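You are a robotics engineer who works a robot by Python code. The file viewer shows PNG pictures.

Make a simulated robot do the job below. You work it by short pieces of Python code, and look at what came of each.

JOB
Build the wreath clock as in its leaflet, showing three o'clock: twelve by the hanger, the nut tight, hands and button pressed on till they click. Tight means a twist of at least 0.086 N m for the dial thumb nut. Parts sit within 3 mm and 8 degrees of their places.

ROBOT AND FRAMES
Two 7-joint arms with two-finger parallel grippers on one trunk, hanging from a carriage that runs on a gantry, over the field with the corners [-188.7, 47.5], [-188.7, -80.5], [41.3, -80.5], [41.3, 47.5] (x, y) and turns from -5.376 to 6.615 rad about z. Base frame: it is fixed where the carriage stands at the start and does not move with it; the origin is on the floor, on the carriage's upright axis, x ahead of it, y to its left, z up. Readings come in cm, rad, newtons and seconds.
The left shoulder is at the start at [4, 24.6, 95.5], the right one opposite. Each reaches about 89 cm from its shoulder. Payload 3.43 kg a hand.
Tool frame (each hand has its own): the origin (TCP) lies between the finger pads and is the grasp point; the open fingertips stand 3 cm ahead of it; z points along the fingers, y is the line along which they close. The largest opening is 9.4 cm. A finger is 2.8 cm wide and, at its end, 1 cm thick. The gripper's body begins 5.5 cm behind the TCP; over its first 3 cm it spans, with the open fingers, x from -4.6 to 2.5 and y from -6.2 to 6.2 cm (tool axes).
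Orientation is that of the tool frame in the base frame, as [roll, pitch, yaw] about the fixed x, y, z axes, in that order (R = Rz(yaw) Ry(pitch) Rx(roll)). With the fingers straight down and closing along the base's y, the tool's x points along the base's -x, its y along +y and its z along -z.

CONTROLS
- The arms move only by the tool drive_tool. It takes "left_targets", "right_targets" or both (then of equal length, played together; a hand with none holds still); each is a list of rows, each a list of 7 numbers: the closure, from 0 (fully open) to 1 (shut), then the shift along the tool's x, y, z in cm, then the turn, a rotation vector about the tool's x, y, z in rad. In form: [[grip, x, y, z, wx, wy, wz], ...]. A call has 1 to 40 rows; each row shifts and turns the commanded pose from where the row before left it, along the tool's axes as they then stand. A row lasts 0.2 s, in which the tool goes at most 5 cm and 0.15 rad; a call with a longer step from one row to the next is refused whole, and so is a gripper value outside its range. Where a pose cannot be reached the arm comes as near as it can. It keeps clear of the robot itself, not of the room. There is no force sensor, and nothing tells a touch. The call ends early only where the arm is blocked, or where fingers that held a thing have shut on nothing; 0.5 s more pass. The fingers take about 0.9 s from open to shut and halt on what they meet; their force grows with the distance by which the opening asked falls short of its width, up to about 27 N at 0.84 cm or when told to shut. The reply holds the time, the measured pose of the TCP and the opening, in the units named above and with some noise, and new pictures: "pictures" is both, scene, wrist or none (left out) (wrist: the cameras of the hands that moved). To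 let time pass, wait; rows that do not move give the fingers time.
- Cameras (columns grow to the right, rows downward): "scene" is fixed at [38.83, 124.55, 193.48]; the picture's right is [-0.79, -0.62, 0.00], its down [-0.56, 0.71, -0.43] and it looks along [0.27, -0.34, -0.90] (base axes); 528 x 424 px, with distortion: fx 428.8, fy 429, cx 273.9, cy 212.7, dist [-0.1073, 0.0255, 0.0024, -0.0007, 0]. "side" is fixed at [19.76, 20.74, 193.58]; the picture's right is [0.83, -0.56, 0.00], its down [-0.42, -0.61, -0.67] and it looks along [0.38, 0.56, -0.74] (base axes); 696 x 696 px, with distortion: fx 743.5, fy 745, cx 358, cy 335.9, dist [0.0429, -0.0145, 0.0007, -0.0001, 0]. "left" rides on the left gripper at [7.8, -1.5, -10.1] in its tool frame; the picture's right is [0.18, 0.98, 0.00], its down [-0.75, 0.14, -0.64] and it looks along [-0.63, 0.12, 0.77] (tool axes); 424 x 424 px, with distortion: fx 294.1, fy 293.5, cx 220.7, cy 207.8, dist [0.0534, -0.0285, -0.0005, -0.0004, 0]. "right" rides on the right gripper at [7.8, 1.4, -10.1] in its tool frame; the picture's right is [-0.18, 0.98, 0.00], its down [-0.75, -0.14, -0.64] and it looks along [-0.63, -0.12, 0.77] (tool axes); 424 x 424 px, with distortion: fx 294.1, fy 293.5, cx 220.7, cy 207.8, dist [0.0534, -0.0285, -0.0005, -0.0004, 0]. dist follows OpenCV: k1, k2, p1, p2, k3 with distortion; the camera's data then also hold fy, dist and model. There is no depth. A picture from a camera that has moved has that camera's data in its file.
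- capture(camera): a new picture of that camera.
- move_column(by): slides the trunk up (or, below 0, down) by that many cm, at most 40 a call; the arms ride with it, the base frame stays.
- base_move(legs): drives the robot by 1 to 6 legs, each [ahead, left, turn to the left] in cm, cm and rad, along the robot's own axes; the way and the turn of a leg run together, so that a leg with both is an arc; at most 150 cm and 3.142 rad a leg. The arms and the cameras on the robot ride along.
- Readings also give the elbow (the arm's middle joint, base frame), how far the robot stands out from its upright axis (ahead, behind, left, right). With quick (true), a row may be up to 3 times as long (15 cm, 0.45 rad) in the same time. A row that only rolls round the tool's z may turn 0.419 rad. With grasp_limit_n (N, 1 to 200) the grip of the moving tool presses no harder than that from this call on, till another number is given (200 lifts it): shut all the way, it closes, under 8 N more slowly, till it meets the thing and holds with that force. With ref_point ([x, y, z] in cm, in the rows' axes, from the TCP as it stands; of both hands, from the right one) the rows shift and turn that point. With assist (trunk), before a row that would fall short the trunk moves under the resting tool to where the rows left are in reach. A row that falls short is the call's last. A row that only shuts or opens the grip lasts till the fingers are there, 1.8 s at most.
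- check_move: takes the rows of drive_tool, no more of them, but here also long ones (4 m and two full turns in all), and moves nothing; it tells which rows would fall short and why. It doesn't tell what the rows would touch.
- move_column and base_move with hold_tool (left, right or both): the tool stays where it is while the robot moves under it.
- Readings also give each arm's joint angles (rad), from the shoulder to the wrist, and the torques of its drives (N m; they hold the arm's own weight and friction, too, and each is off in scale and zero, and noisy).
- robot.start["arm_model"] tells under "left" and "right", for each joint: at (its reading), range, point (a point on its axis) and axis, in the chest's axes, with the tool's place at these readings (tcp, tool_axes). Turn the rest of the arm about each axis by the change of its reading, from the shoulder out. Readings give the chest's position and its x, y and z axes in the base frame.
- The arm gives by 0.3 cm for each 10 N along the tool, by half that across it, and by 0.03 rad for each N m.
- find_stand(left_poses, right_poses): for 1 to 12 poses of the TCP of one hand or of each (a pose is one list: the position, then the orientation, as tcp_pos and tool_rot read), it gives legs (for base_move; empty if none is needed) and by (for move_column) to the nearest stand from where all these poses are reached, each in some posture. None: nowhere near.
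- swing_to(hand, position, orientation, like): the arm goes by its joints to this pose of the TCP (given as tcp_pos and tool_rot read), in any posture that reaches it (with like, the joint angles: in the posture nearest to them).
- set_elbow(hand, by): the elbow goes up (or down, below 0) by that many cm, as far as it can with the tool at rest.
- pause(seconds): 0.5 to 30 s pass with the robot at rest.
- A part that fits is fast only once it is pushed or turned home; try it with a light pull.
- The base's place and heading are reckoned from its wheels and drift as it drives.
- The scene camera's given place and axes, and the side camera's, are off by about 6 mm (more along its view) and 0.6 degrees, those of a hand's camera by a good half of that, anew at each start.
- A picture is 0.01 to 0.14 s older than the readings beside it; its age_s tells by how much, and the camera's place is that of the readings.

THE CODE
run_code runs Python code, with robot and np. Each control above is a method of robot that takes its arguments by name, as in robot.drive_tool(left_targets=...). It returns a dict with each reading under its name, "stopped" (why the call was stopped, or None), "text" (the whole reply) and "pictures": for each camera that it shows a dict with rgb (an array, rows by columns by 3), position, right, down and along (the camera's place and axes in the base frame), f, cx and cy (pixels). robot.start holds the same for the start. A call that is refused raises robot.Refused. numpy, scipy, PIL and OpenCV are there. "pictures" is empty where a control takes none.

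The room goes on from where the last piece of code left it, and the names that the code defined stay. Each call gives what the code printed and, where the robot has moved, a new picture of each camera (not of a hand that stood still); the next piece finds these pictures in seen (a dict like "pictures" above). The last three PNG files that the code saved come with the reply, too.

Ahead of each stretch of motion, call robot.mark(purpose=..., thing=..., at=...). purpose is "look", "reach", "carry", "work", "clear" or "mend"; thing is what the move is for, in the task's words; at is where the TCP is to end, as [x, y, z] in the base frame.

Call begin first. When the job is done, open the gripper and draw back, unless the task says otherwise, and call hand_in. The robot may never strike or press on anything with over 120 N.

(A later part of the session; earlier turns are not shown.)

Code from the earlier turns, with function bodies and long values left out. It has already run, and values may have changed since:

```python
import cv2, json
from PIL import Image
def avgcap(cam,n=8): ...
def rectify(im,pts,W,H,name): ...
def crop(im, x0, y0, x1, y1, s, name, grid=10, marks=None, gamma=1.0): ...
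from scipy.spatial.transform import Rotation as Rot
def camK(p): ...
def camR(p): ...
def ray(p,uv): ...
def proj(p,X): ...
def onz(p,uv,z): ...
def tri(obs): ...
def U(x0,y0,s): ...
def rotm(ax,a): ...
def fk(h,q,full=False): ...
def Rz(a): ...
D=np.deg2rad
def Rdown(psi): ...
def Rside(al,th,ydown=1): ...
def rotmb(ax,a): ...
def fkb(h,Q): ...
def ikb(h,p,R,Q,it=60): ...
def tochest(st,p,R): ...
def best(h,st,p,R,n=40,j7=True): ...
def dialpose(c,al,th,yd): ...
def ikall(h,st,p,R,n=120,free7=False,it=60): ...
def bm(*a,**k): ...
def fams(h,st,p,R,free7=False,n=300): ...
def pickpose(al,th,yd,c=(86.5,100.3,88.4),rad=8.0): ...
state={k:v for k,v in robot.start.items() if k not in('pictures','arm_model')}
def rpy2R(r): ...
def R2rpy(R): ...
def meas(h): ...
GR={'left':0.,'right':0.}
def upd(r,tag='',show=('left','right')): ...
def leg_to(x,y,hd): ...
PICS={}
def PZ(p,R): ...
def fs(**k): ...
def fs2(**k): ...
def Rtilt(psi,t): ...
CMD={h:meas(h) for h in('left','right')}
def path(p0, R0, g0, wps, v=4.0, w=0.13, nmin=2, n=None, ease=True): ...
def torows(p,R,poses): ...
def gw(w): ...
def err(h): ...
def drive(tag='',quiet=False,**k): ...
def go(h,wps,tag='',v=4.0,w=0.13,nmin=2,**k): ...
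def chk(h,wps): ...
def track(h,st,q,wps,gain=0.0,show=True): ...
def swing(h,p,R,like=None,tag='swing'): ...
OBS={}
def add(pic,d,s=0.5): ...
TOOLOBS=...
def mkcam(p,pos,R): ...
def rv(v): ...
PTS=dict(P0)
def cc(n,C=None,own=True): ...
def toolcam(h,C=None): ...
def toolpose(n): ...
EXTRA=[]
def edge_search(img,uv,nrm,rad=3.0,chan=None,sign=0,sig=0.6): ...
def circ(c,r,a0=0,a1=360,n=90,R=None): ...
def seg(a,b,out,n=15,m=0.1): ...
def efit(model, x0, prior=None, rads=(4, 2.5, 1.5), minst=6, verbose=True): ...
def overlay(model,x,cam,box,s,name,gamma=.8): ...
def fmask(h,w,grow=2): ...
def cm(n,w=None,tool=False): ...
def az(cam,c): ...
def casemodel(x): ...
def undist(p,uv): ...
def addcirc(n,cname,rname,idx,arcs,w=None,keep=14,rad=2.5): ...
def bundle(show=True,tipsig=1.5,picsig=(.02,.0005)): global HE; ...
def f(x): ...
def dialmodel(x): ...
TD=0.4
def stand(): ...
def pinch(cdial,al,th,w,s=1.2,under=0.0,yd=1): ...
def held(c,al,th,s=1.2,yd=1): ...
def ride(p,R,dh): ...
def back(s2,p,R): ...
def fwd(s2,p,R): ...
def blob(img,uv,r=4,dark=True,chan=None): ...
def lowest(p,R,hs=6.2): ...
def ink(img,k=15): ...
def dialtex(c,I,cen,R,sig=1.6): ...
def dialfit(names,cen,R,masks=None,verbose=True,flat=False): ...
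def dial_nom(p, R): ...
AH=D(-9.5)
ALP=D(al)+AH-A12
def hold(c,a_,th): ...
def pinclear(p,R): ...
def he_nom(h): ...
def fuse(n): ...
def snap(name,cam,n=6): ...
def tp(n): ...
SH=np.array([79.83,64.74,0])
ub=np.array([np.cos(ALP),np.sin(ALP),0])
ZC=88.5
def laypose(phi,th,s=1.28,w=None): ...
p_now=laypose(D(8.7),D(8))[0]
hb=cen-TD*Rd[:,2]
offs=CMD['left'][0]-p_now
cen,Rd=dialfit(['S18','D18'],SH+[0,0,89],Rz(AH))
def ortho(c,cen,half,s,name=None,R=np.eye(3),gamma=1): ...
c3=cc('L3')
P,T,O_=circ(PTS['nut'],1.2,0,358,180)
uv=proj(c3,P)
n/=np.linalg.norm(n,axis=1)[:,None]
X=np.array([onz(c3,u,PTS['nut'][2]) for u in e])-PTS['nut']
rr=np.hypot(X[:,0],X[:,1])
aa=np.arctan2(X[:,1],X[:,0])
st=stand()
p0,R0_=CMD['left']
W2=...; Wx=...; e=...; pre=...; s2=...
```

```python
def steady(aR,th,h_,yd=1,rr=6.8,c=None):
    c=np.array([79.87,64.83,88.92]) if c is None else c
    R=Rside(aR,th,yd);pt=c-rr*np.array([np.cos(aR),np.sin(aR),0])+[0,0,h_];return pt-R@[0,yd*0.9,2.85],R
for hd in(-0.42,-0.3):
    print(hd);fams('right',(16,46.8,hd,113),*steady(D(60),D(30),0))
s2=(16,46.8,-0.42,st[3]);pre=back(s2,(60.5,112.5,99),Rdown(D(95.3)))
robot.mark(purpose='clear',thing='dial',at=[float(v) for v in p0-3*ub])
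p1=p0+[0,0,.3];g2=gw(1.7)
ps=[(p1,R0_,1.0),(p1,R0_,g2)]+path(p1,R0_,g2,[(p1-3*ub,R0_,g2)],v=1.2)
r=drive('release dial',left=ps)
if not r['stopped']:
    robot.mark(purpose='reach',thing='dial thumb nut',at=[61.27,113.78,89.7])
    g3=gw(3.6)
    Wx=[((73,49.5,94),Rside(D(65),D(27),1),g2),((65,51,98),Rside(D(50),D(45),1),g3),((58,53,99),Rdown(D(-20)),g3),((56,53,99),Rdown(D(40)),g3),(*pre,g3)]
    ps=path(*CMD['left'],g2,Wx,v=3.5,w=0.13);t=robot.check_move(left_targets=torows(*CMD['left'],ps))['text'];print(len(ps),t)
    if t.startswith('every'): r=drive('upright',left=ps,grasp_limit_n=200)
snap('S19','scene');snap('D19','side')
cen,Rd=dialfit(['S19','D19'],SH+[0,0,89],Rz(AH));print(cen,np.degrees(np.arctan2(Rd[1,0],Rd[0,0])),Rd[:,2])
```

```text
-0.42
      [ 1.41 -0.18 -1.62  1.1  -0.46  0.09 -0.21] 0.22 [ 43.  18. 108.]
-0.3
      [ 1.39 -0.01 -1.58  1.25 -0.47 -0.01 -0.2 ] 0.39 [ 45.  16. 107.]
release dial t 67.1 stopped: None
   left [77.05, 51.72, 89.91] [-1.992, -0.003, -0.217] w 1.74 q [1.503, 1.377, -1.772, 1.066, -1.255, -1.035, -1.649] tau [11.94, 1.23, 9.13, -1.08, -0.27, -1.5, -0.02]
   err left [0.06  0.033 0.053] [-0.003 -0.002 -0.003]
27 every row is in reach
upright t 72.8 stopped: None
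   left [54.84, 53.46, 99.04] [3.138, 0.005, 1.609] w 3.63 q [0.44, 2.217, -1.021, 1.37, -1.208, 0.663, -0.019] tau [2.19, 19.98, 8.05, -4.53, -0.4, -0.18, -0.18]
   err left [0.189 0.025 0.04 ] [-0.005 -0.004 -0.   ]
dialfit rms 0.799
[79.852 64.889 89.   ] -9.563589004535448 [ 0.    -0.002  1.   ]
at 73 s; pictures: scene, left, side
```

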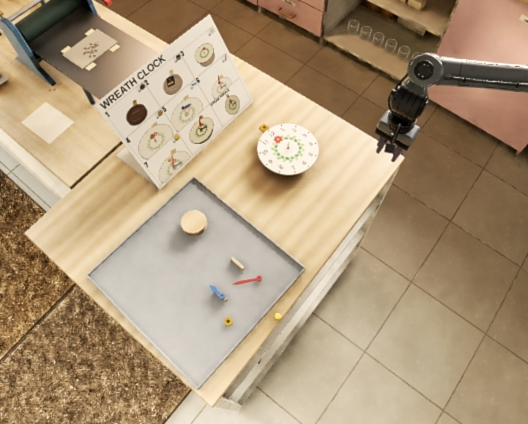

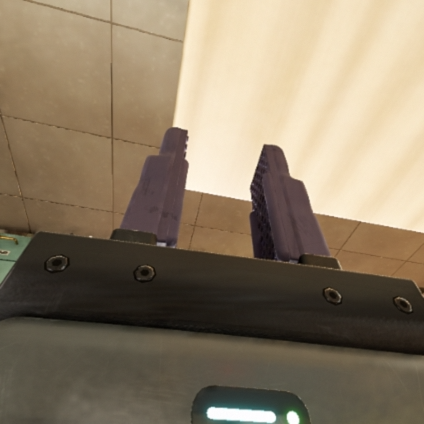

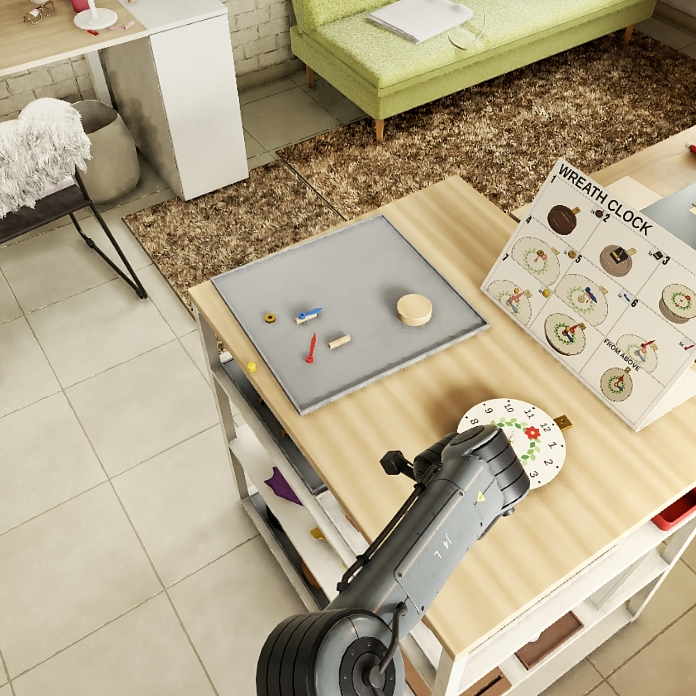

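```python
def leg_to(x,y,hd):
    x0,y0,h0,_=stand();th=hd-h0;d=(Rz(h0).T@[x-x0,y-y0,0])[:2]
    if abs(th)>1e-6:
        V=np.array([[np.sin(th),-(1-np.cos(th))],[1-np.cos(th),np.sin(th)]])/th;d=np.linalg.solve(V,d)
    return [float(d[0]),float(d[1]),float(th)]
st=stand();before=dict(CMD)
robot.mark(purpose='reach',thing='dial thumb nut',at=[61.27,113.78,89.7])
r=upd(robot.base_move(legs=[leg_to(15.7,46.8,-0.39)]),'base');print(state['robot x, y, heading'],stand())
CMD['left']=fwd(stand(),*before['left']);CMD['right']=meas('right')
snap('L20','left');snap('R20','right');print(CMD['left'][0],toolpose('L20')[0],err('left'))
crop(PICS['L20']['rgb'],60,0,424,270,3.5,'a.png',grid=20)
```

```text
base t 76.3 stopped: None
   left [58.0, 114.21, 99.0] [3.138, 0.002, 1.694] w 3.63 q [0.44, 2.215, -1.021, 1.37, -1.208, 0.661, -0.023] tau [2.21, 20.58, 7.96, -3.9, -0.32, -0.27, -0.14]
   right [54.09, 38.46, 128.61] [3.139, 0.0, 2.756] w 9.41 q [2.566, -0.093, -2.213, 1.079, 1.438, 1.974, -0.848] tau [14.2, 7.42, 4.18, -6.75, 0.0, -0.21, 0.0]
[15.61, 46.92, -0.39] (15.67, 47.0, -0.3877297529264162, 113.0)
[ 58.02  114.137  98.98 ] [ 58.064 114.204  98.985] (array([-0.02 ,  0.073,  0.02 ]), array([-0.002, -0.004, -0.001]))
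at 76 s; pictures: scene, right, left, side, a.png
```

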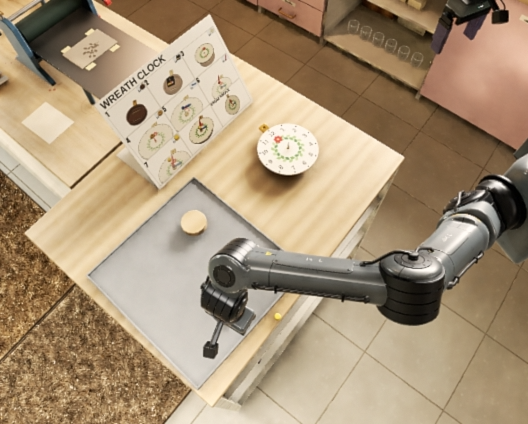

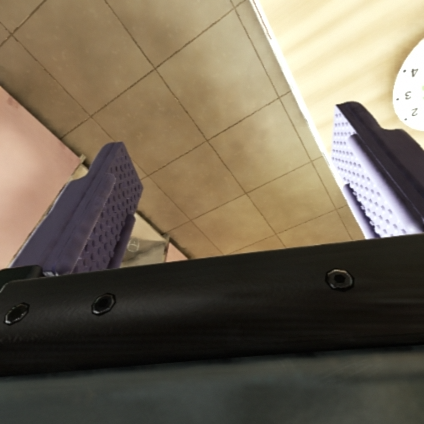

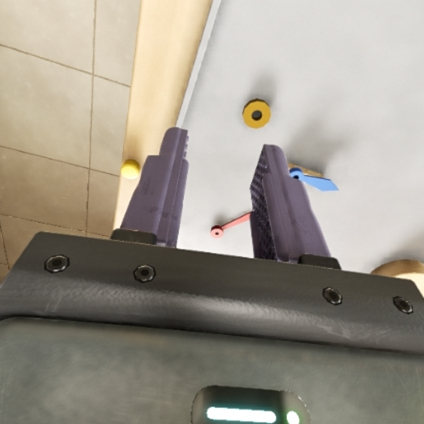

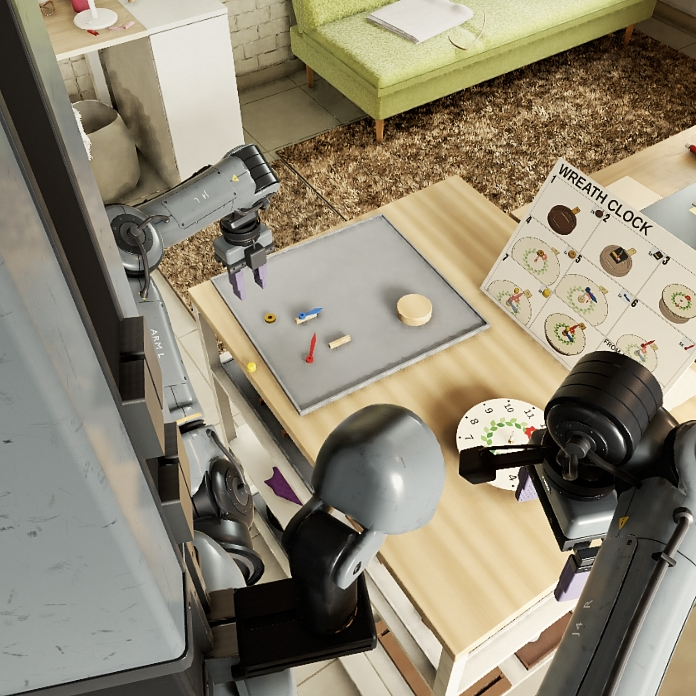

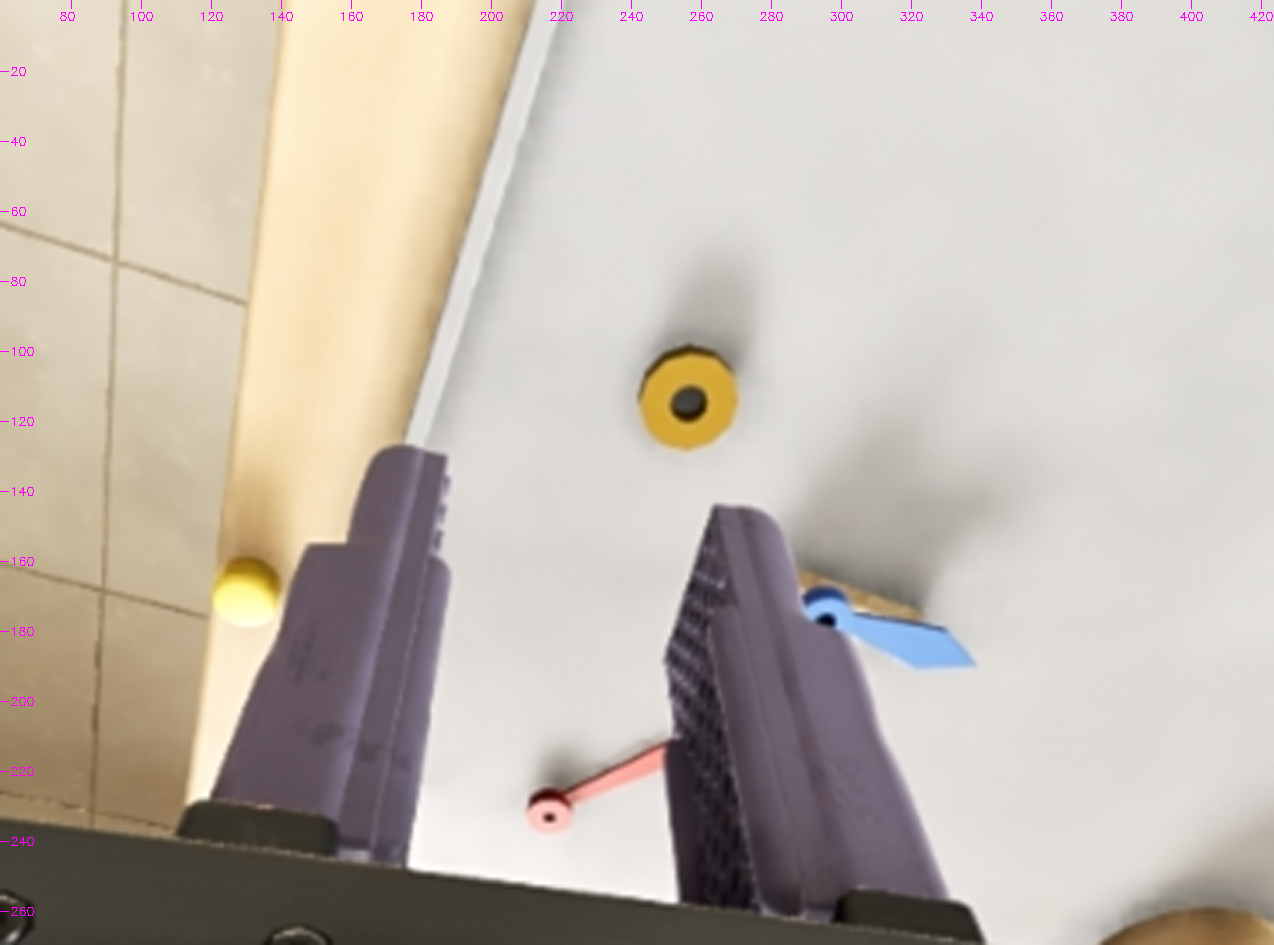

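```python
a=U(60,0,3.5);im=PICS['L20']['rgb']
o={'nut':blob(im,a(689,403),8,chan=[1,0,0]),'minhub':blob(im,a(549,818),3.5,chan=[1,0,0]),'hourhub':a(827,620)}
print({k:(proj(cc('L20'),PTS[k])[0]-v).round(1) for k,v in o.items()})
add('L20',o,0.3);add('L20',{'hourtip':a(979,665),'button':a(247,602)},0.7)
TOOLOBS['left']+=[((1.4,-1.81,3),a(447,455)),((1.4,1.81,3),a(714,504)),((-1.4,1.81,3),a(664,662))]
bundle(show=['nut','minhub','mintip','hourhub','hourtip','button','mv1','mv1b','n1','case','pin'])
pr,Rr=CMD['right'];tg=steady(D(58),D(30),2.5,rr=9)
print(Rot.from_matrix(Rr.T@tg[1]).magnitude())
for yd in(1,-1):
    tg=steady(D(58),D(30),2.5,yd=yd,rr=9)
    mid=((62,42,108),Rr@rv(Rot.from_matrix(Rr.T@tg[1]).as_rotvec()*.6))
    track('right',stand(),state['right_joint angles'],[mid,tg],0.15);chk('right',[mid,tg,steady(D(58),D(30),-.3,yd=yd)])
```

```text
{'nut': array([1.3, 1.1]), 'minhub': array([0.9, 1.2]), 'hourhub': array([0.5, 1.6])}
cost 268.08170898820686 1609
scene [-0.763  0.11   0.152  0.009  0.011  0.001] +- [0.396 0.446 0.186 0.004 0.003 0.002]
side [-0.07   0.357  0.275 -0.005 -0.004 -0.004] +- [0.298 0.309 0.19  0.002 0.002 0.002]
left [-0.032  0.098 -0.132 -0.     0.003 -0.005] +- [0.026 0.028 0.05  0.001 0.001 0.001]
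right [-0.334  0.335  1.22  -0.004 -0.001 -0.002] +- [0.094 0.096 0.073 0.006 0.006 0.004]
e0 [ 0.1   -0.019 -0.   ] +- [0.286 0.382 0.011]
e1 [-0.026  0.099 -0.001] +- [0.157 0.186 0.002]
{'L0': 0.0, 'L1': 0.1, 'L10': 0.9, 'L11': 1.4, 'L12': 1.0, 'L13': 0.7, 'L16': 0.8, 'L2': 1.2, 'L20': 1.0, 'L3': 0.6, 'L4': 0.6, 'L6': 0.2, 'L6b': 0.5, 'L9': 0.9}
left tips [[1.1, 0.1], [1.0, 1.3], [-0.7, 0.1], [-1.1, 1.4], [0.9, -0.4], [-1.3, -0.7], [1.6, -0.3], [-1.7, -1.2], [-1.6, -1.2]]
right tips [[-0.2, -0.8], [1.1, 1.2], [-0.4, -1.0], [-0.3, 1.3]]
nut [ 61.234 113.776  87.137] [0.05 0.04 0.1 ] {'D0': [-0.2, 0.0], 'L1': [0.4, -0.2], 'L20': [0.1, -0.0], 'L3': [-0.1, -0.0], 'S0': [0.0, -0.1]}
hourhub [ 66.398 109.992  87.963] [0.07 0.05 0.11] {'D0': [0.1, 0.4], 'L1': [-0.4, 0.0], 'L20': [-0.1, 0.1], 'L3': [0.1, 0.1], 'S0': [0.1, 0.5]}
hourtip [ 70.954 109.735  87.621] [0.09 0.06 0.13] {'D0': [-0.1, -0.1], 'L1': [-0.3, 0.3], 'L20': [-0.2, -0.0], 'L3': [0.1, 0.0], 'S0': [-0.2, -0.2]}
minhub [ 62.195 100.418  87.085] [0.05 0.07 0.11] {'D0': [-0.1, 0.2], 'L1': [0.1, 0.3], 'L20': [0.1, 0.1], 'L3': [0.0, -0.1], 'S0': [-0.0, -0.2]}
mintip [ 66.833 105.956  86.603] [0.1  0.07 0.16] {'D0': [0.4, -0.2], 'L1': [0.4, 0.0], 'L3': [-0.1, -0.4], 'S0': [-0.6, -0.3]}
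button [ 52.508 105.243  86.784] [0.07 0.08 0.12] {'D0': [0.1, 0.2], 'L1': [-0.0, 0.2], 'L20': [-0.1, 0.0], 'S0': [-0.2, 0.2]}
mv1 [ 68.34  125.597  88.059] [0.07 0.07 0.1 ] {'D0': [-0.3, -0.7], 'L1': [0.7, -0.2], 'L3': [0.4, 0.1], 'L4': [-0.1, -0.4], 'S0': [-0.8, 0.0]}
mv1b [ 68.329 125.604  86.535] [0.07 0.07 0.15] {'L3': [-0.2, -0.2], 'L4': [-0.1, 0.4]}
n1 [78.481 76.217 87.582] [0.07 0.07 0.1 ] {'D6': [0.5, 0.0], 'L6': [-0.5, 0.2]}
pin [79.818 64.739 91.73 ] [0.04 0.04 0.05] {'D12': [-0.1, -0.0], 'L10': [-0.1, -0.0], 'L11': [0.1, 0.2], 'L16': [0.1, -0.2]}
case [79.841 64.78  88.485] [0.04 0.03 0.05] {}
2.992004971245947
   [ 62.  42. 108.] [ 2.04 -0.28 -2.52  0.32  1.43  1.64 -3.  ] err 0.808 margin 0.00
   [74.  55.5 93.6] [ 1.93 -0.28 -2.52  0.32  1.43  1.44 -3.  ] err 1.706 margin 0.00
right hand would fall short: row 1, 2, 3 (row 1: joint 3, 5 at its end (1 is at the shoulder); short by 21.5 cm and 1.71 rad; another posture of the arm reaches the last pose; with assist the robot looks for a place from which the rows are in reach)
   [ 62.  42. 108.] [ 1.97 -0.38 -2.21  0.33  1.44  1.92 -0.99] err 0.514 margin 0.03
   [74.  55.5 93.6] [ 1.43 -0.4  -2.21  0.14  1.44  1.45 -1.54] err 0.784 margin 0.00
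right hand would fall short: row 1, 2, 3 (row 1: joint 3, 5 at its end (1 is at the shoulder); short by 21.2 cm and 0.593 rad; another posture of the arm reaches the last pose; with assist the robot looks for a place from which the rows are in reach)
at 76 s; pictures: scene, side
```

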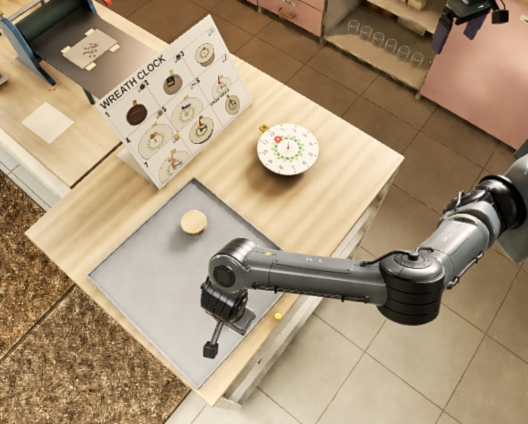

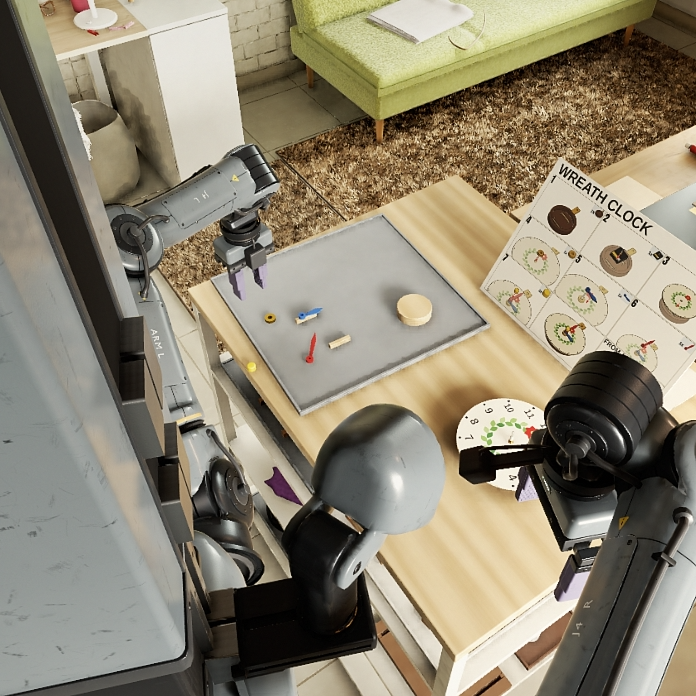

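```python
Rn=Rdown(D(95.3));pn=PTS['nut']*[1,1,0];bias=(tp('L20')[0]-CMD['left'][0])*[1,1,0];print(bias)
r=go('left',[(pn-bias*.5+[0,0,92.5],Rn,gw(3.4)),(pn-bias*.5+[0,0,90.4],Rn,gw(3.4))],'at nut',v=2)
snap('L21','left');crop(PICS['L21']['rgb'],160,105,290,200,10,'a.png')
```

```text
[0.12  0.026 0.   ]
at nut t 77.9 stopped: None
   left [61.29, 113.74, 90.42] [3.141, 0.006, 1.659] w 3.35 q [0.424, 2.04, -1.054, 1.321, -1.1, 0.559, 0.026] tau [3.99, 21.36, 7.64, -3.35, -0.28, -0.39, -0.08]
   err left [ 0.116 -0.023  0.02 ] [-0.006 -0.001 -0.004]
at 78 s; pictures: scene, left, side, a.png
```

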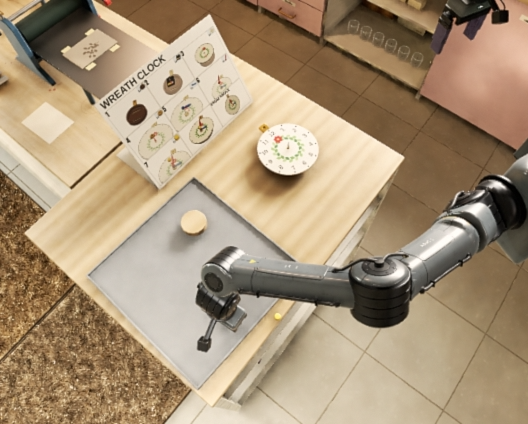

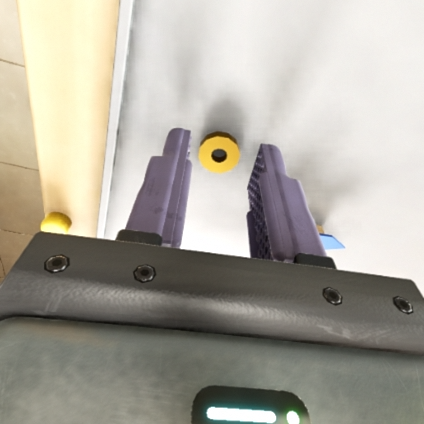

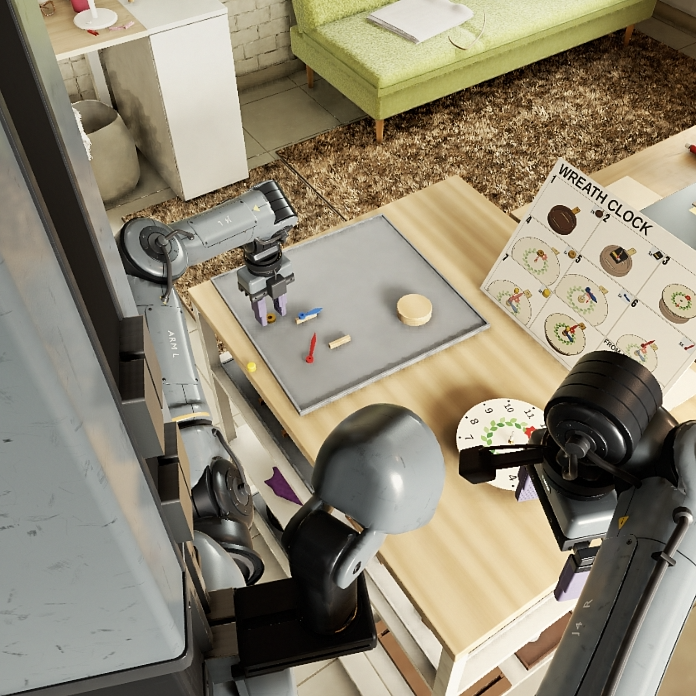

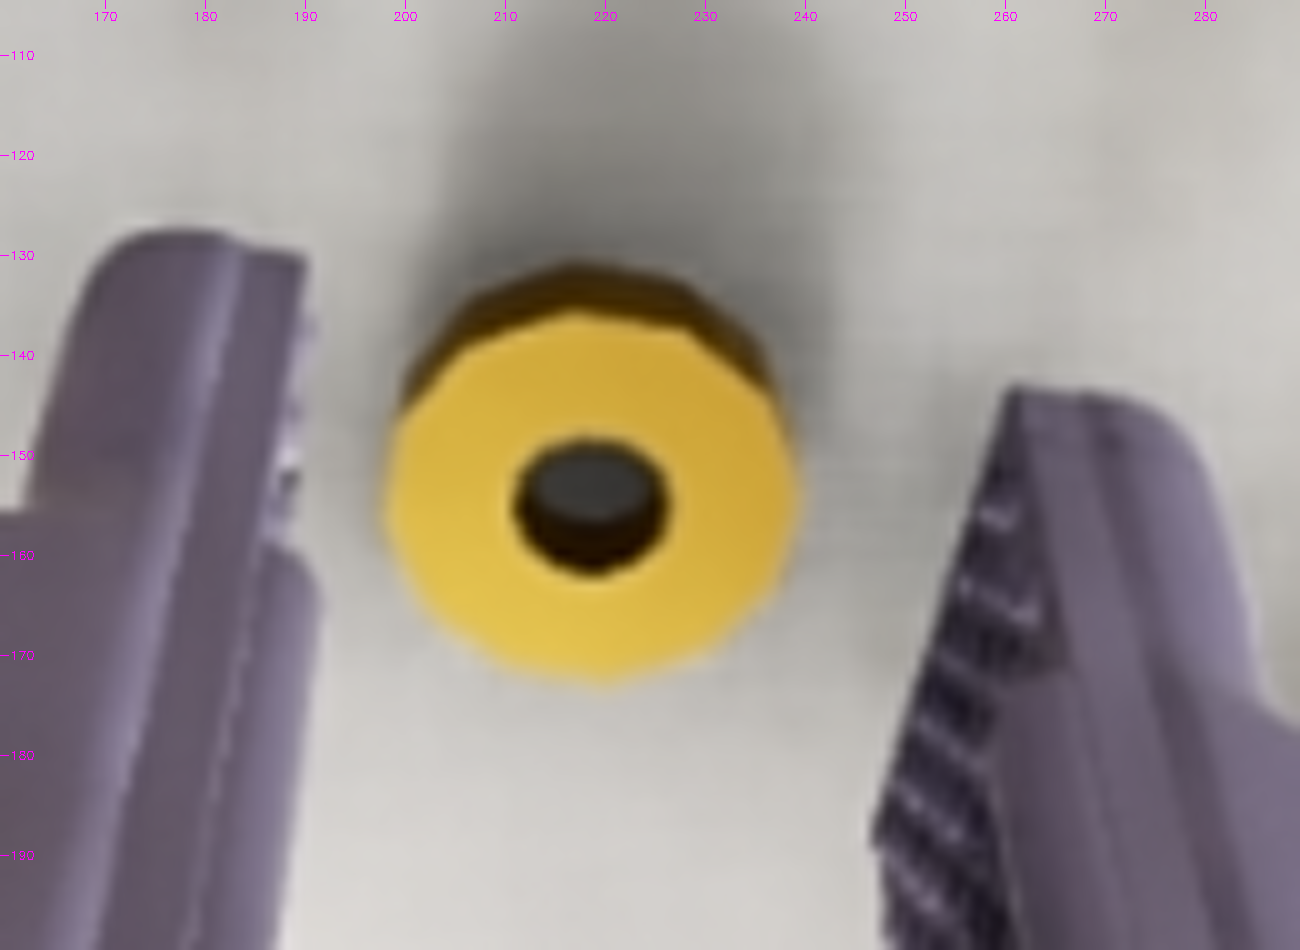

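```python
a=U(160,105,10)
TOOLOBS['left']+=[((1.4,-1.675,3),a(308,252)),((1.4,1.675,3),a(1008,383)),((-1.4,1.675,3),a(868,842))]
TOOLOBS['left']=[((p[0],p[1]+np.sign(p[1])*.07,p[2]),uv) for p,uv in TOOLOBS['left']]
TOOLOBS['right']=[((p[0],p[1]+np.sign(p[1])*.07,p[2]),uv) for p,uv in TOOLOBS['right']]
add('L21',{'nut':a(591,508)},0.2)
bundle(show=['nut','minhub','hourhub','button','mv1','pin','dial'])
t,R=tp('L21');v=R.T@(PTS['nut']-t);print('nut in tool',v,'tool',t,t-CMD['left'][0])
c=cc('L21');top=onz(c,a(577,309),PTS['nut'][2]);o,d=ray(c,a(580,259));lam=((top-o)[:2]@d[:2])/(d[:2]@d[:2]);print('nut thickness',top[2]-(o+lam*d)[2])
print('hole dia',np.linalg.norm(onz(c,a(512,503),top[2])-onz(c,a(671,510),top[2])))
```

```text
cost 259.993432822566 1617
scene [-0.659  0.153  0.016  0.009  0.011 -0.   ] +- [0.387 0.447 0.179 0.004 0.003 0.002]
side [-0.053  0.32   0.076 -0.005 -0.004 -0.005] +- [0.295 0.306 0.178 0.002 0.002 0.002]
left [-0.036  0.102 -0.226 -0.001  0.004 -0.006] +- [0.021 0.026 0.043 0.001 0.001 0.001]
right [-0.334  0.381  1.03  -0.003 -0.001 -0.002] +- [0.095 0.095 0.072 0.006 0.006 0.004]
e0 [ 0.1   -0.045 -0.001] +- [0.286 0.383 0.011]
e1 [-0.036  0.057 -0.001] +- [0.157 0.184 0.002]
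{'L0': 0.0, 'L1': 0.2, 'L10': 0.6, 'L11': 1.6, 'L12': 0.8, 'L13': 0.8, 'L16': 0.8, 'L2': 1.3, 'L20': 0.6, 'L21': 0.6, 'L3': 0.5, 'L4': 0.7, 'L6': 0.2, 'L6b': 0.6, 'L9': 0.9}
left tips [[0.2, 0.1], [0.2, 1.0], [0.0, 0.6], [-0.4, 1.5], [-0.1, -0.4], [-0.5, -0.3], [0.4, -0.3], [-0.6, -0.7], [-0.6, -1.1], [0.2, 0.1], [0.0, -0.4], [0.1, -1.5]]
right tips [[-0.2, -0.5], [0.8, 0.9], [-0.3, -0.7], [-0.2, 0.9]]
nut [ 61.185 113.794  87.153] [0.04 0.04 0.09] {'D0': [-0.2, 0.1], 'L1': [0.4, -0.2], 'L20': [0.1, -0.0], 'L21': [0.0, 0.0], 'L3': [-0.1, -0.0], 'S0': [-0.0, -0.0]}
hourhub [ 66.362 110.007  87.987] [0.06 0.05 0.1 ] {'D0': [0.1, 0.4], 'L1': [-0.4, 0.0], 'L20': [-0.1, 0.1], 'L3': [0.1, 0.1], 'S0': [0.0, 0.5]}
minhub [ 62.155 100.42   87.122] [0.05 0.07 0.1 ] {'D0': [-0.1, 0.2], 'L1': [0.1, 0.3], 'L20': [0.1, 0.1], 'L3': [0.0, -0.1], 'S0': [0.0, -0.2]}
button [ 52.45  105.238  86.812] [0.06 0.08 0.12] {'D0': [0.1, 0.2], 'L1': [0.0, 0.2], 'L20': [-0.1, 0.1], 'S0': [-0.2, 0.2]}
mv1 [ 68.277 125.628  88.107] [0.07 0.06 0.1 ] {'D0': [-0.3, -0.8], 'L1': [0.7, -0.1], 'L3': [0.4, 0.1], 'L4': [-0.0, -0.4], 'S0': [-0.8, 0.0]}
pin [79.845 64.725 91.77 ] [0.04 0.04 0.05] {'D12': [-0.1, -0.0], 'L10': [-0.1, -0.0], 'L11': [0.1, 0.3], 'L16': [0.1, -0.2]}
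dial [85.742 99.424 88.934] [0.04 0.03 0.05] {}
nut in tool [ 0.112 -0.123  3.317] tool [ 61.312 113.713  90.471] [ 0.138 -0.05   0.071]
nut thickness 0.5570340920381369
hole dia 0.836539204214816
at 78 s; pictures: none, as the robot has not moved
```

```python
g=CMD['left'][0]+Rn@[v[0],v[1],0.73]
ps=path(*CMD['left'],GR['left'],[(g,Rn,GR['left'])],v=.5)+[(g,Rn,1.0)]
r=drive('grip nut',left=ps)
snap('L22','left');crop(PICS['L22']['rgb'],160,105,290,200,10,'a.png')
tc=toolcam('left');u=blob(PICS['L22']['rgb'],(222,164),11,chan=[1,0,0]);print(u,onz(tc,u,2.6),toolpose('L22')[0])
```

```text
grip nut t 79.2 stopped: None
   left [61.25, 113.75, 89.71] [3.141, 0.006, 1.659] w 1.97 q [0.433, 2.032, -1.073, 1.321, -1.086, 0.552, 0.03] tau [3.14, 21.28, 7.83, -3.37, -0.31, -0.25, -0.15]
   err left [ 0.208 -0.113  0.04 ] [-0.006 -0.001 -0.004]
[220.909 164.919] [-0.004  0.02   2.6  ] [ 61.223 113.772  89.722]
at 79 s; pictures: scene, left, side, a.png
```

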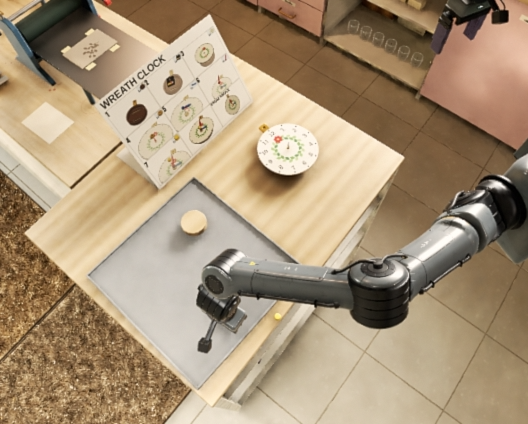

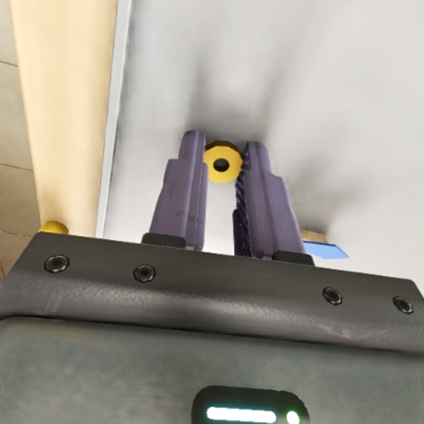

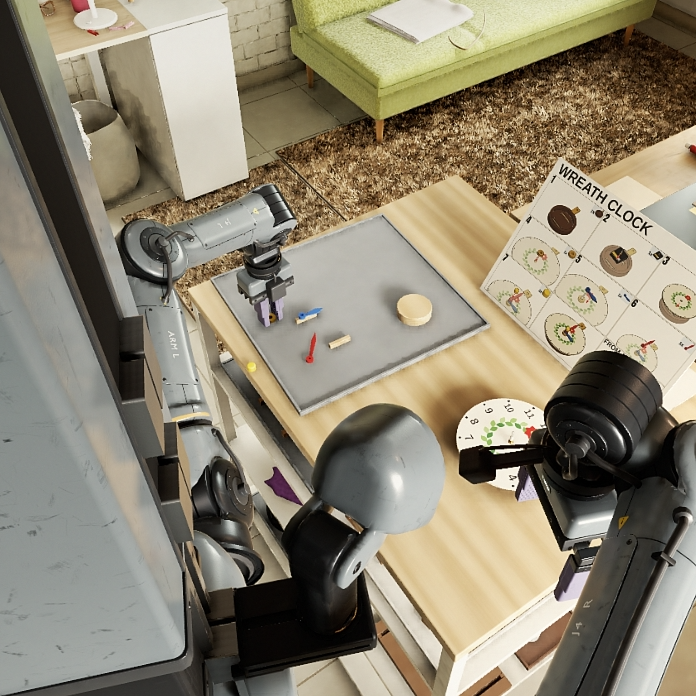

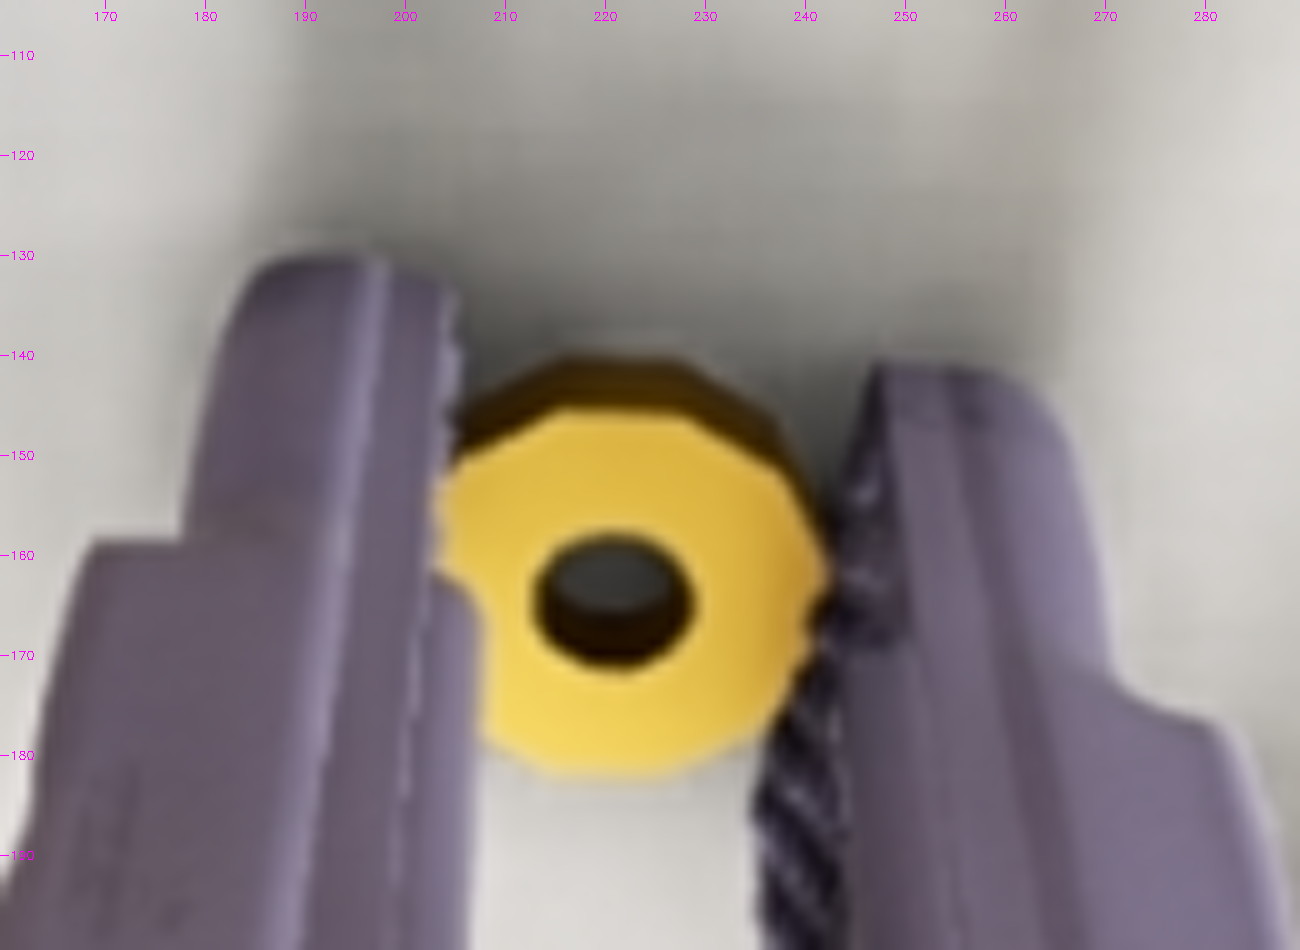

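```python
st=stand();tg=steady(D(58),D(32),8,rr=14)
Q,e,_=ikb('right',*tochest(st,*tg),np.array([[1.5,-0.1,-1.65,1.2,-0.46,0.05,-0.2]]));qR=Q[0];print(qR,e,tg[0])
q0=np.array(state['right_joint angles'])
for u in np.linspace(0,1,9):
    p,R,P,A=fk('right',q0+(qR-q0)*u,True);M=Rz(st[2]);o=np.array([st[0],st[1],st[3]]);print(round(u,2),(M@p+o).round(1),(M@R[:,2]).round(2),(M@P[3]+o).round())
```

```text
[ 1.558  0.093 -1.54   1.485 -0.587 -0.001 -0.017] [0.] [71.423 51.312 99.194]
0.0 [ 53.9  38.6 128.5] [-0.  0. -1.] [ 31.  20. 140.]
0.12 [ 52.9  44.1 125.8] [-0.27  0.29 -0.92] [ 33.  19. 138.]
0.25 [ 53.6  49.3 124.9] [-0.4   0.57 -0.72] [ 36.  17. 135.]
0.38 [ 56.3  53.3 124.2] [-0.39  0.78 -0.49] [ 38.  15. 132.]
0.5 [ 60.5  55.9 122.4] [-0.25  0.92 -0.31] [ 39.  14. 128.]
0.62 [ 65.   57.  118.7] [-0.04  0.97 -0.23] [ 40.  13. 124.]
0.75 [ 68.8  56.5 113.2] [ 0.17  0.95 -0.26] [ 41.  12. 121.]
0.88 [ 71.   54.5 106.4] [ 0.34  0.86 -0.37] [ 42.  11. 117.]
1.0 [71.4 51.3 99.2] [ 0.45  0.72 -0.53] [ 42.  10. 113.]
at 79 s; pictures: none, as the robot has not moved
```

```python
robot.mark(purpose='reach',thing='dial',at=[float(v) for v in steady(D(58),D(30),0)[0]])
r=swing('right',*tg,like=qR)
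snap('R23','right');snap('S23','scene');snap('D23','side');crop(PICS['R23']['rgb'],100,0,424,270,4,'a.png',grid=20)
```

```text
swing t 82.5 stopped: None
   right [71.43, 51.39, 99.19] [-2.127, -0.003, -0.557] w 9.41 q [1.546, 0.091, -1.524, 1.482, -0.6, -0.007, -0.031] tau [20.14, -0.27, 11.77, -0.52, 2.15, -0.07, -0.09]
   err [ 0.007  0.078 -0.004] [ 0.    -0.004  0.002]
at 82 s; pictures: scene, right, side, a.png
```

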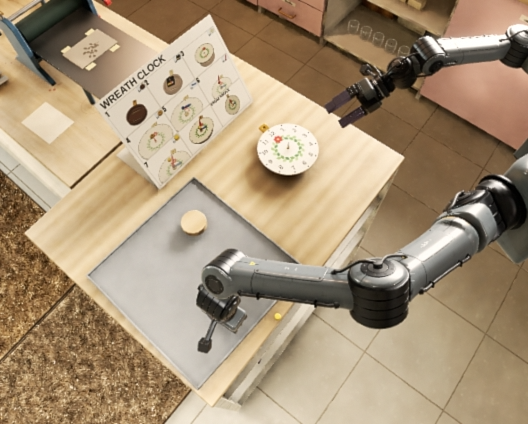

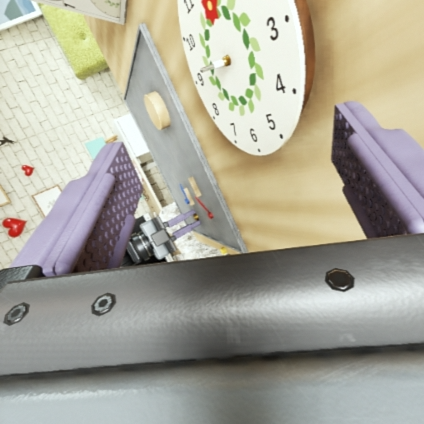

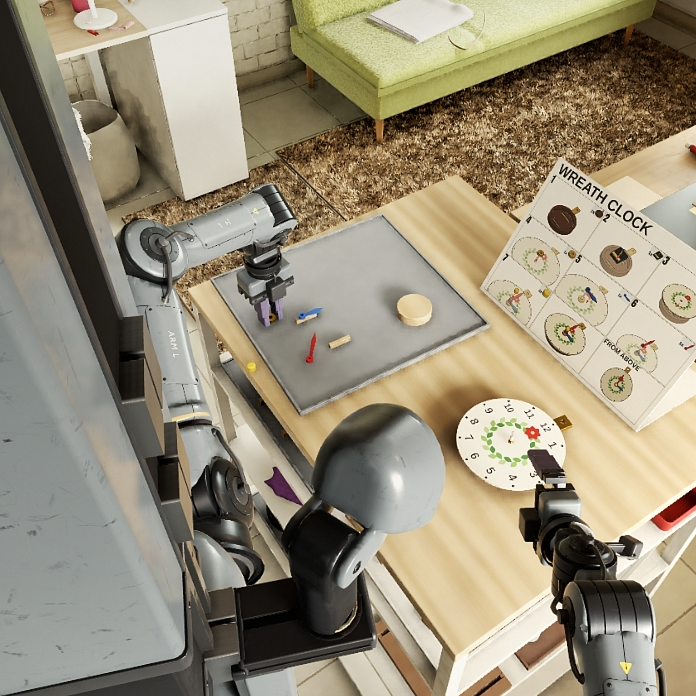

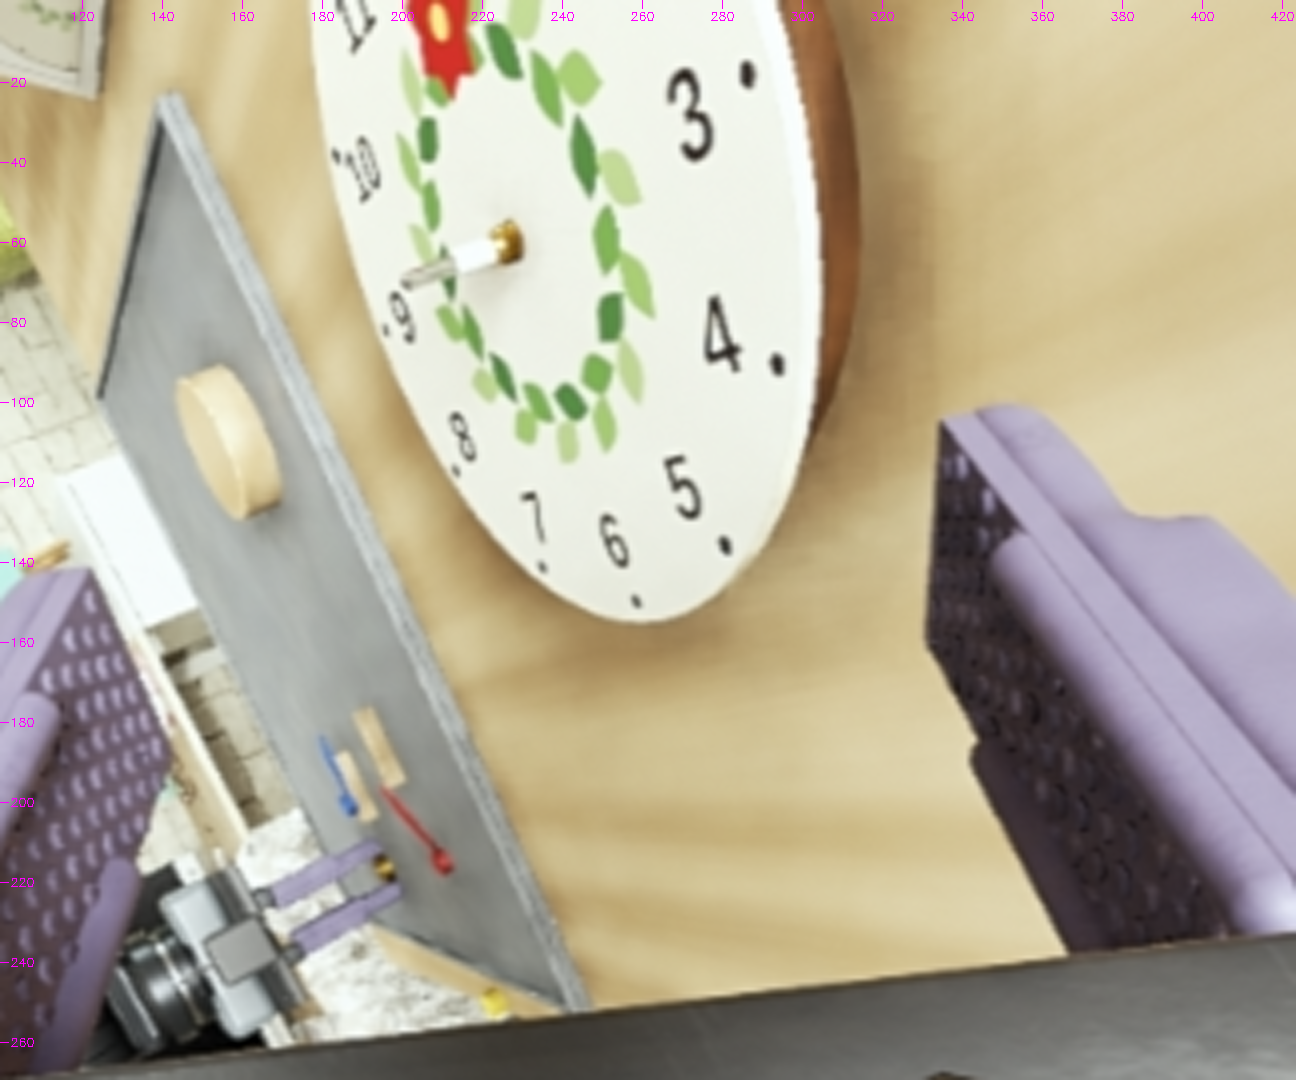

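```python
RDOT=float(np.mean([np.linalg.norm(PTS['d%d'%i]-PTS['dial']) for i in range(1,13)]));print(RDOT)
def dots(c,ang): return {i:np.array(c)+RDOT*np.array([np.cos(ang-D(30*i)),np.sin(ang-D(30*i)),0]) for i in range(1,13)}
cen,Rd=dialfit(['S23','D23'],SH+[0,0,89],Rz(AH),flat=True);print(cen)
for i,X in dots(cen,D(-9.55)).items(): PTS['e%d'%i]=X
def finddots(n,X,skip=(),rad=None):
    c=cm(n);out={};H,Wd=c['rgb'].shape[:2];g=c['rgb'].mean(2)
    for i,P in X.items():
        u=proj(c,P)[0];sc=c['f']/((P-c['position'])@c['along']);r_=max(2.0,0.33*sc)
        if i in skip or sc<0 or not(r_<u[0]<Wd-r_-1 and r_<u[1]<H-r_-1): continue
        if np.degrees(np.arccos(((P-c['position'])@c['along'])/np.linalg.norm(P-c['position'])))>48: continue
        x0,y0=int(u[0]),int(u[1]);k=int(r_)+1
        if 'mask' in c and c['mask'][max(0,y0-k):y0+k+1,max(0,x0-k):x0+k+1].any(): continue
        I=ink(c['rgb'][max(0,y0-25):y0+25,max(0,x0-25):x0+25],2*int(r_)+3).mean(2);o=np.array([max(0,x0-25),max(0,y0-25)])
        v=blob(np.dstack([I]*3),u-o,r_,dark=False)+o
        if np.linalg.norm(v-u)<(rad or r_*.8) and I[int(round(v[1]-o[1])),int(round(v[0]-o[0]))]>0.2: out[i]=v
    return out
def adddots(n,skip=(),s=0.3):
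    o=finddots(n,{i:PTS['e%d'%i] for i in range(1,13)},skip);add(n,{'e%d'%i:v for i,v in o.items()},s);print(n,{i:(v-proj(cc(n),PTS['e%d'%i])[0]).round(1).tolist() for i,v in o.items()})
a=U(100,0,4);im=PICS['R23']['rgb']
add('R23',{'e3':blob(im,a(748,74),5),'e4':blob(im,a(777,364),4),'e5':blob(im,a(726,545),3.5),'e6':blob(im,a(636,601),2.5),'e7':blob(im,a(542,567),2),'e8':a(456,470),'e9':a(386,330),'e10':a(336,156)},0.3)
add('R23',{'minhub':a(439,863),'hourhub':a(345,806),'pin2':a(405,283)},0.6)
adddots('S19');adddots('D23',skip=(2,3));adddots('L18',skip=(8,9,10));add('L18',{'pin2':(127.3,97.1)},.4)
PTS['pin2']=cen+[0,0,2.85]
def dialcon(P):
    ks=[i for i in range(1,13) if 'e%d'%i in P];X=np.array([P['e%d'%i] for i in ks]);z=X[:,0]+1j*X[:,1];R_=np.mean([np.linalg.norm(P['d%d'%i]-P['dial']) for i in range(1,13)])
    m=R_*np.exp(-1j*D(30*np.array(ks)));w=np.sum((z-z.mean())*np.conj(m-m.mean()));w/=abs(w);e=z-z.mean()-(m-m.mean())*w
    return np.r_[e.real,e.imag,X[:,2]-X[:,2].mean()]/0.005
def placed():
    ks=[i for i in range(1,13) if sum(k=='e%d'%i for n,k in OBS)>1];X=np.array([PTS['e%d'%i] for i in ks]);z=X[:,0]+1j*X[:,1];m=RDOT*np.exp(-1j*D(30*np.array(ks)));w=np.sum((z-z.mean())*np.conj(m-m.mean()));w/=abs(w);c=z.mean()-m.mean()*w
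    return np.array([c.real,c.imag,X[:,2].mean()]),float(np.angle(w))
EXTRA.append(dialcon)
bundle(show=['pin2','e3','e6','e9','case']);CE,AE=placed();print(CE,np.degrees(AE))
robot.mark(purpose='carry',thing='dial thumb nut',at=[float(CE[0]),float(CE[1]),92.6])
RN=Rdown(D(185));p0=CMD['left'][0]
pl=path(*CMD['left'],1,[(p0+[0.2,-.5,4],Rn,1),((68,96,95.5),Rdown(D(130)),1),((77.5,71,97),Rdown(D(178)),1),((CE[0],CE[1],96.0),RN,1)],v=3.2)
prr=path(*CMD['right'],1,[(*steady(D(58),D(31),5,rr=10,c=CE),1),(*steady(D(58),D(30),0.7,c=CE),1)],n=len(pl))
t=robot.check_move(left_targets=torows(*CMD['left'],pl),right_targets=torows(*CMD['right'],prr))['text'];print(len(pl),t)
if t.startswith('every'):
    r=drive('nut over',left=pl,right=prr)
    snap('L24','left');snap('R24','right');crop(PICS['L24']['rgb'],160,85,290,200,9,'a.png');crop(PICS['R24']['rgb'],60,60,280,200,6,'b.png')
```

```text
8.447100368570888
dialfit rms 0.67
[79.904 64.849 88.974]
S19 {1: [-0.0, -0.5], 2: [-0.1, 0.1], 3: [0.1, -0.2], 4: [-0.2, 0.1], 5: [-0.2, 0.1], 6: [0.4, 0.1], 9: [0.2, 0.0], 10: [0.5, -0.0], 11: [0.1, -0.2]}
D23 {1: [0.1, 0.1], 4: [0.5, 0.2], 5: [0.2, 0.3], 6: [0.1, 0.0], 7: [0.2, 0.4], 8: [0.0, 0.2], 9: [-0.1, 0.5], 10: [0.0, 0.0], 11: [-0.1, -0.1], 12: [-0.0, 0.3]}
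L18 {2: [-2.4, -2.6], 7: [-0.7, -0.9]}
cost 269.047989676281 1714
scene [-0.844 -0.048 -0.018  0.008  0.012 -0.002] +- [0.375 0.419 0.166 0.003 0.003 0.002]
side [-0.026  0.24   0.102 -0.005 -0.004 -0.005] +- [0.267 0.278 0.162 0.002 0.002 0.002]
left [-0.035  0.104 -0.238 -0.001  0.004 -0.006] +- [0.021 0.025 0.04  0.001 0.001 0.001]
right [-0.337  0.356  1.022 -0.005 -0.    -0.003] +- [0.043 0.047 0.059 0.002 0.002 0.002]
e0 [ 0.143 -0.049 -0.001] +- [0.285 0.383 0.011]
e1 [-0.021  0.062 -0.001] +- [0.155 0.182 0.002]
{'L0': 0.0, 'L1': 0.2, 'L10': 0.8, 'L11': 1.4, 'L12': 0.6, 'L13': 0.8, 'L16': 0.7, 'L18': 1.1, 'L2': 1.3, 'L20': 0.7, 'L21': 0.6, 'L3': 0.5, 'L4': 0.7, 'L6': 0.2, 'L6b': 0.5, 'L9': 0.9, 'R23': 0.5}
left tips [[0.3, 0.1], [0.3, 0.9], [-0.0, 0.5], [-0.4, 1.4], [-0.0, -0.5], [-0.5, -0.4], [0.4, -0.4], [-0.7, -0.8], [-0.6, -1.2], [0.2, 0.0], [0.0, -0.5], [0.1, -1.6]]
right tips [[-0.3, -0.7], [0.7, 0.7], [-0.4, -0.5], [-0.3, 1.0]]
e3 [78.535 56.514 89.012] [0.04 0.04 0.05] {'R23': [0.0, 0.0], 'S19': [-0.1, 0.1]}
e6 [71.581 66.215 89.012] [0.03 0.04 0.05] {'D23': [0.1, 0.2], 'R23': [0.1, 0.0], 'S19': [-0.3, -0.2]}
e9 [81.281 73.168 89.011] [0.04 0.04 0.05] {'D23': [0.1, -0.3], 'R23': [-0.2, 0.0], 'S19': [-0.0, -0.0]}
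pin2 [79.875 64.88  91.799] [0.04 0.12 0.06] {'L18': [0.0, 0.0], 'R23': [-0.0, -0.0]}
case [79.877 64.783 88.552] [0.03 0.03 0.04] {}
[79.909 64.841 89.012] -9.363440494528957
21 every row is in reach
nut over t 87.2 stopped: None
   left [79.68, 64.75, 96.23] [-3.134, 0.007, -3.06] w 1.97 q [-0.775, 2.391, 0.565, 1.573, -1.162, 0.546, 2.693] tau [19.18, 7.24, 8.72, -3.37, -0.22, -0.33, -0.16]
   right [75.19, 57.43, 91.9] [-2.098, -0.005, -0.562] w 0.0 q [1.422, -0.131, -1.613, 1.175, -0.456, 0.014, -0.161] tau [19.96, -1.64, 10.69, 0.93, 2.15, -0.05, -0.05]
   err left [-0.229 -0.091  0.23 ] [-0.007 -0.008 -0.006]
   err right [-0.046  0.067 -0.016] [-0.006 -0.002 -0.004]
at 87 s; pictures: scene, right, left, side, a.png, b.png
```

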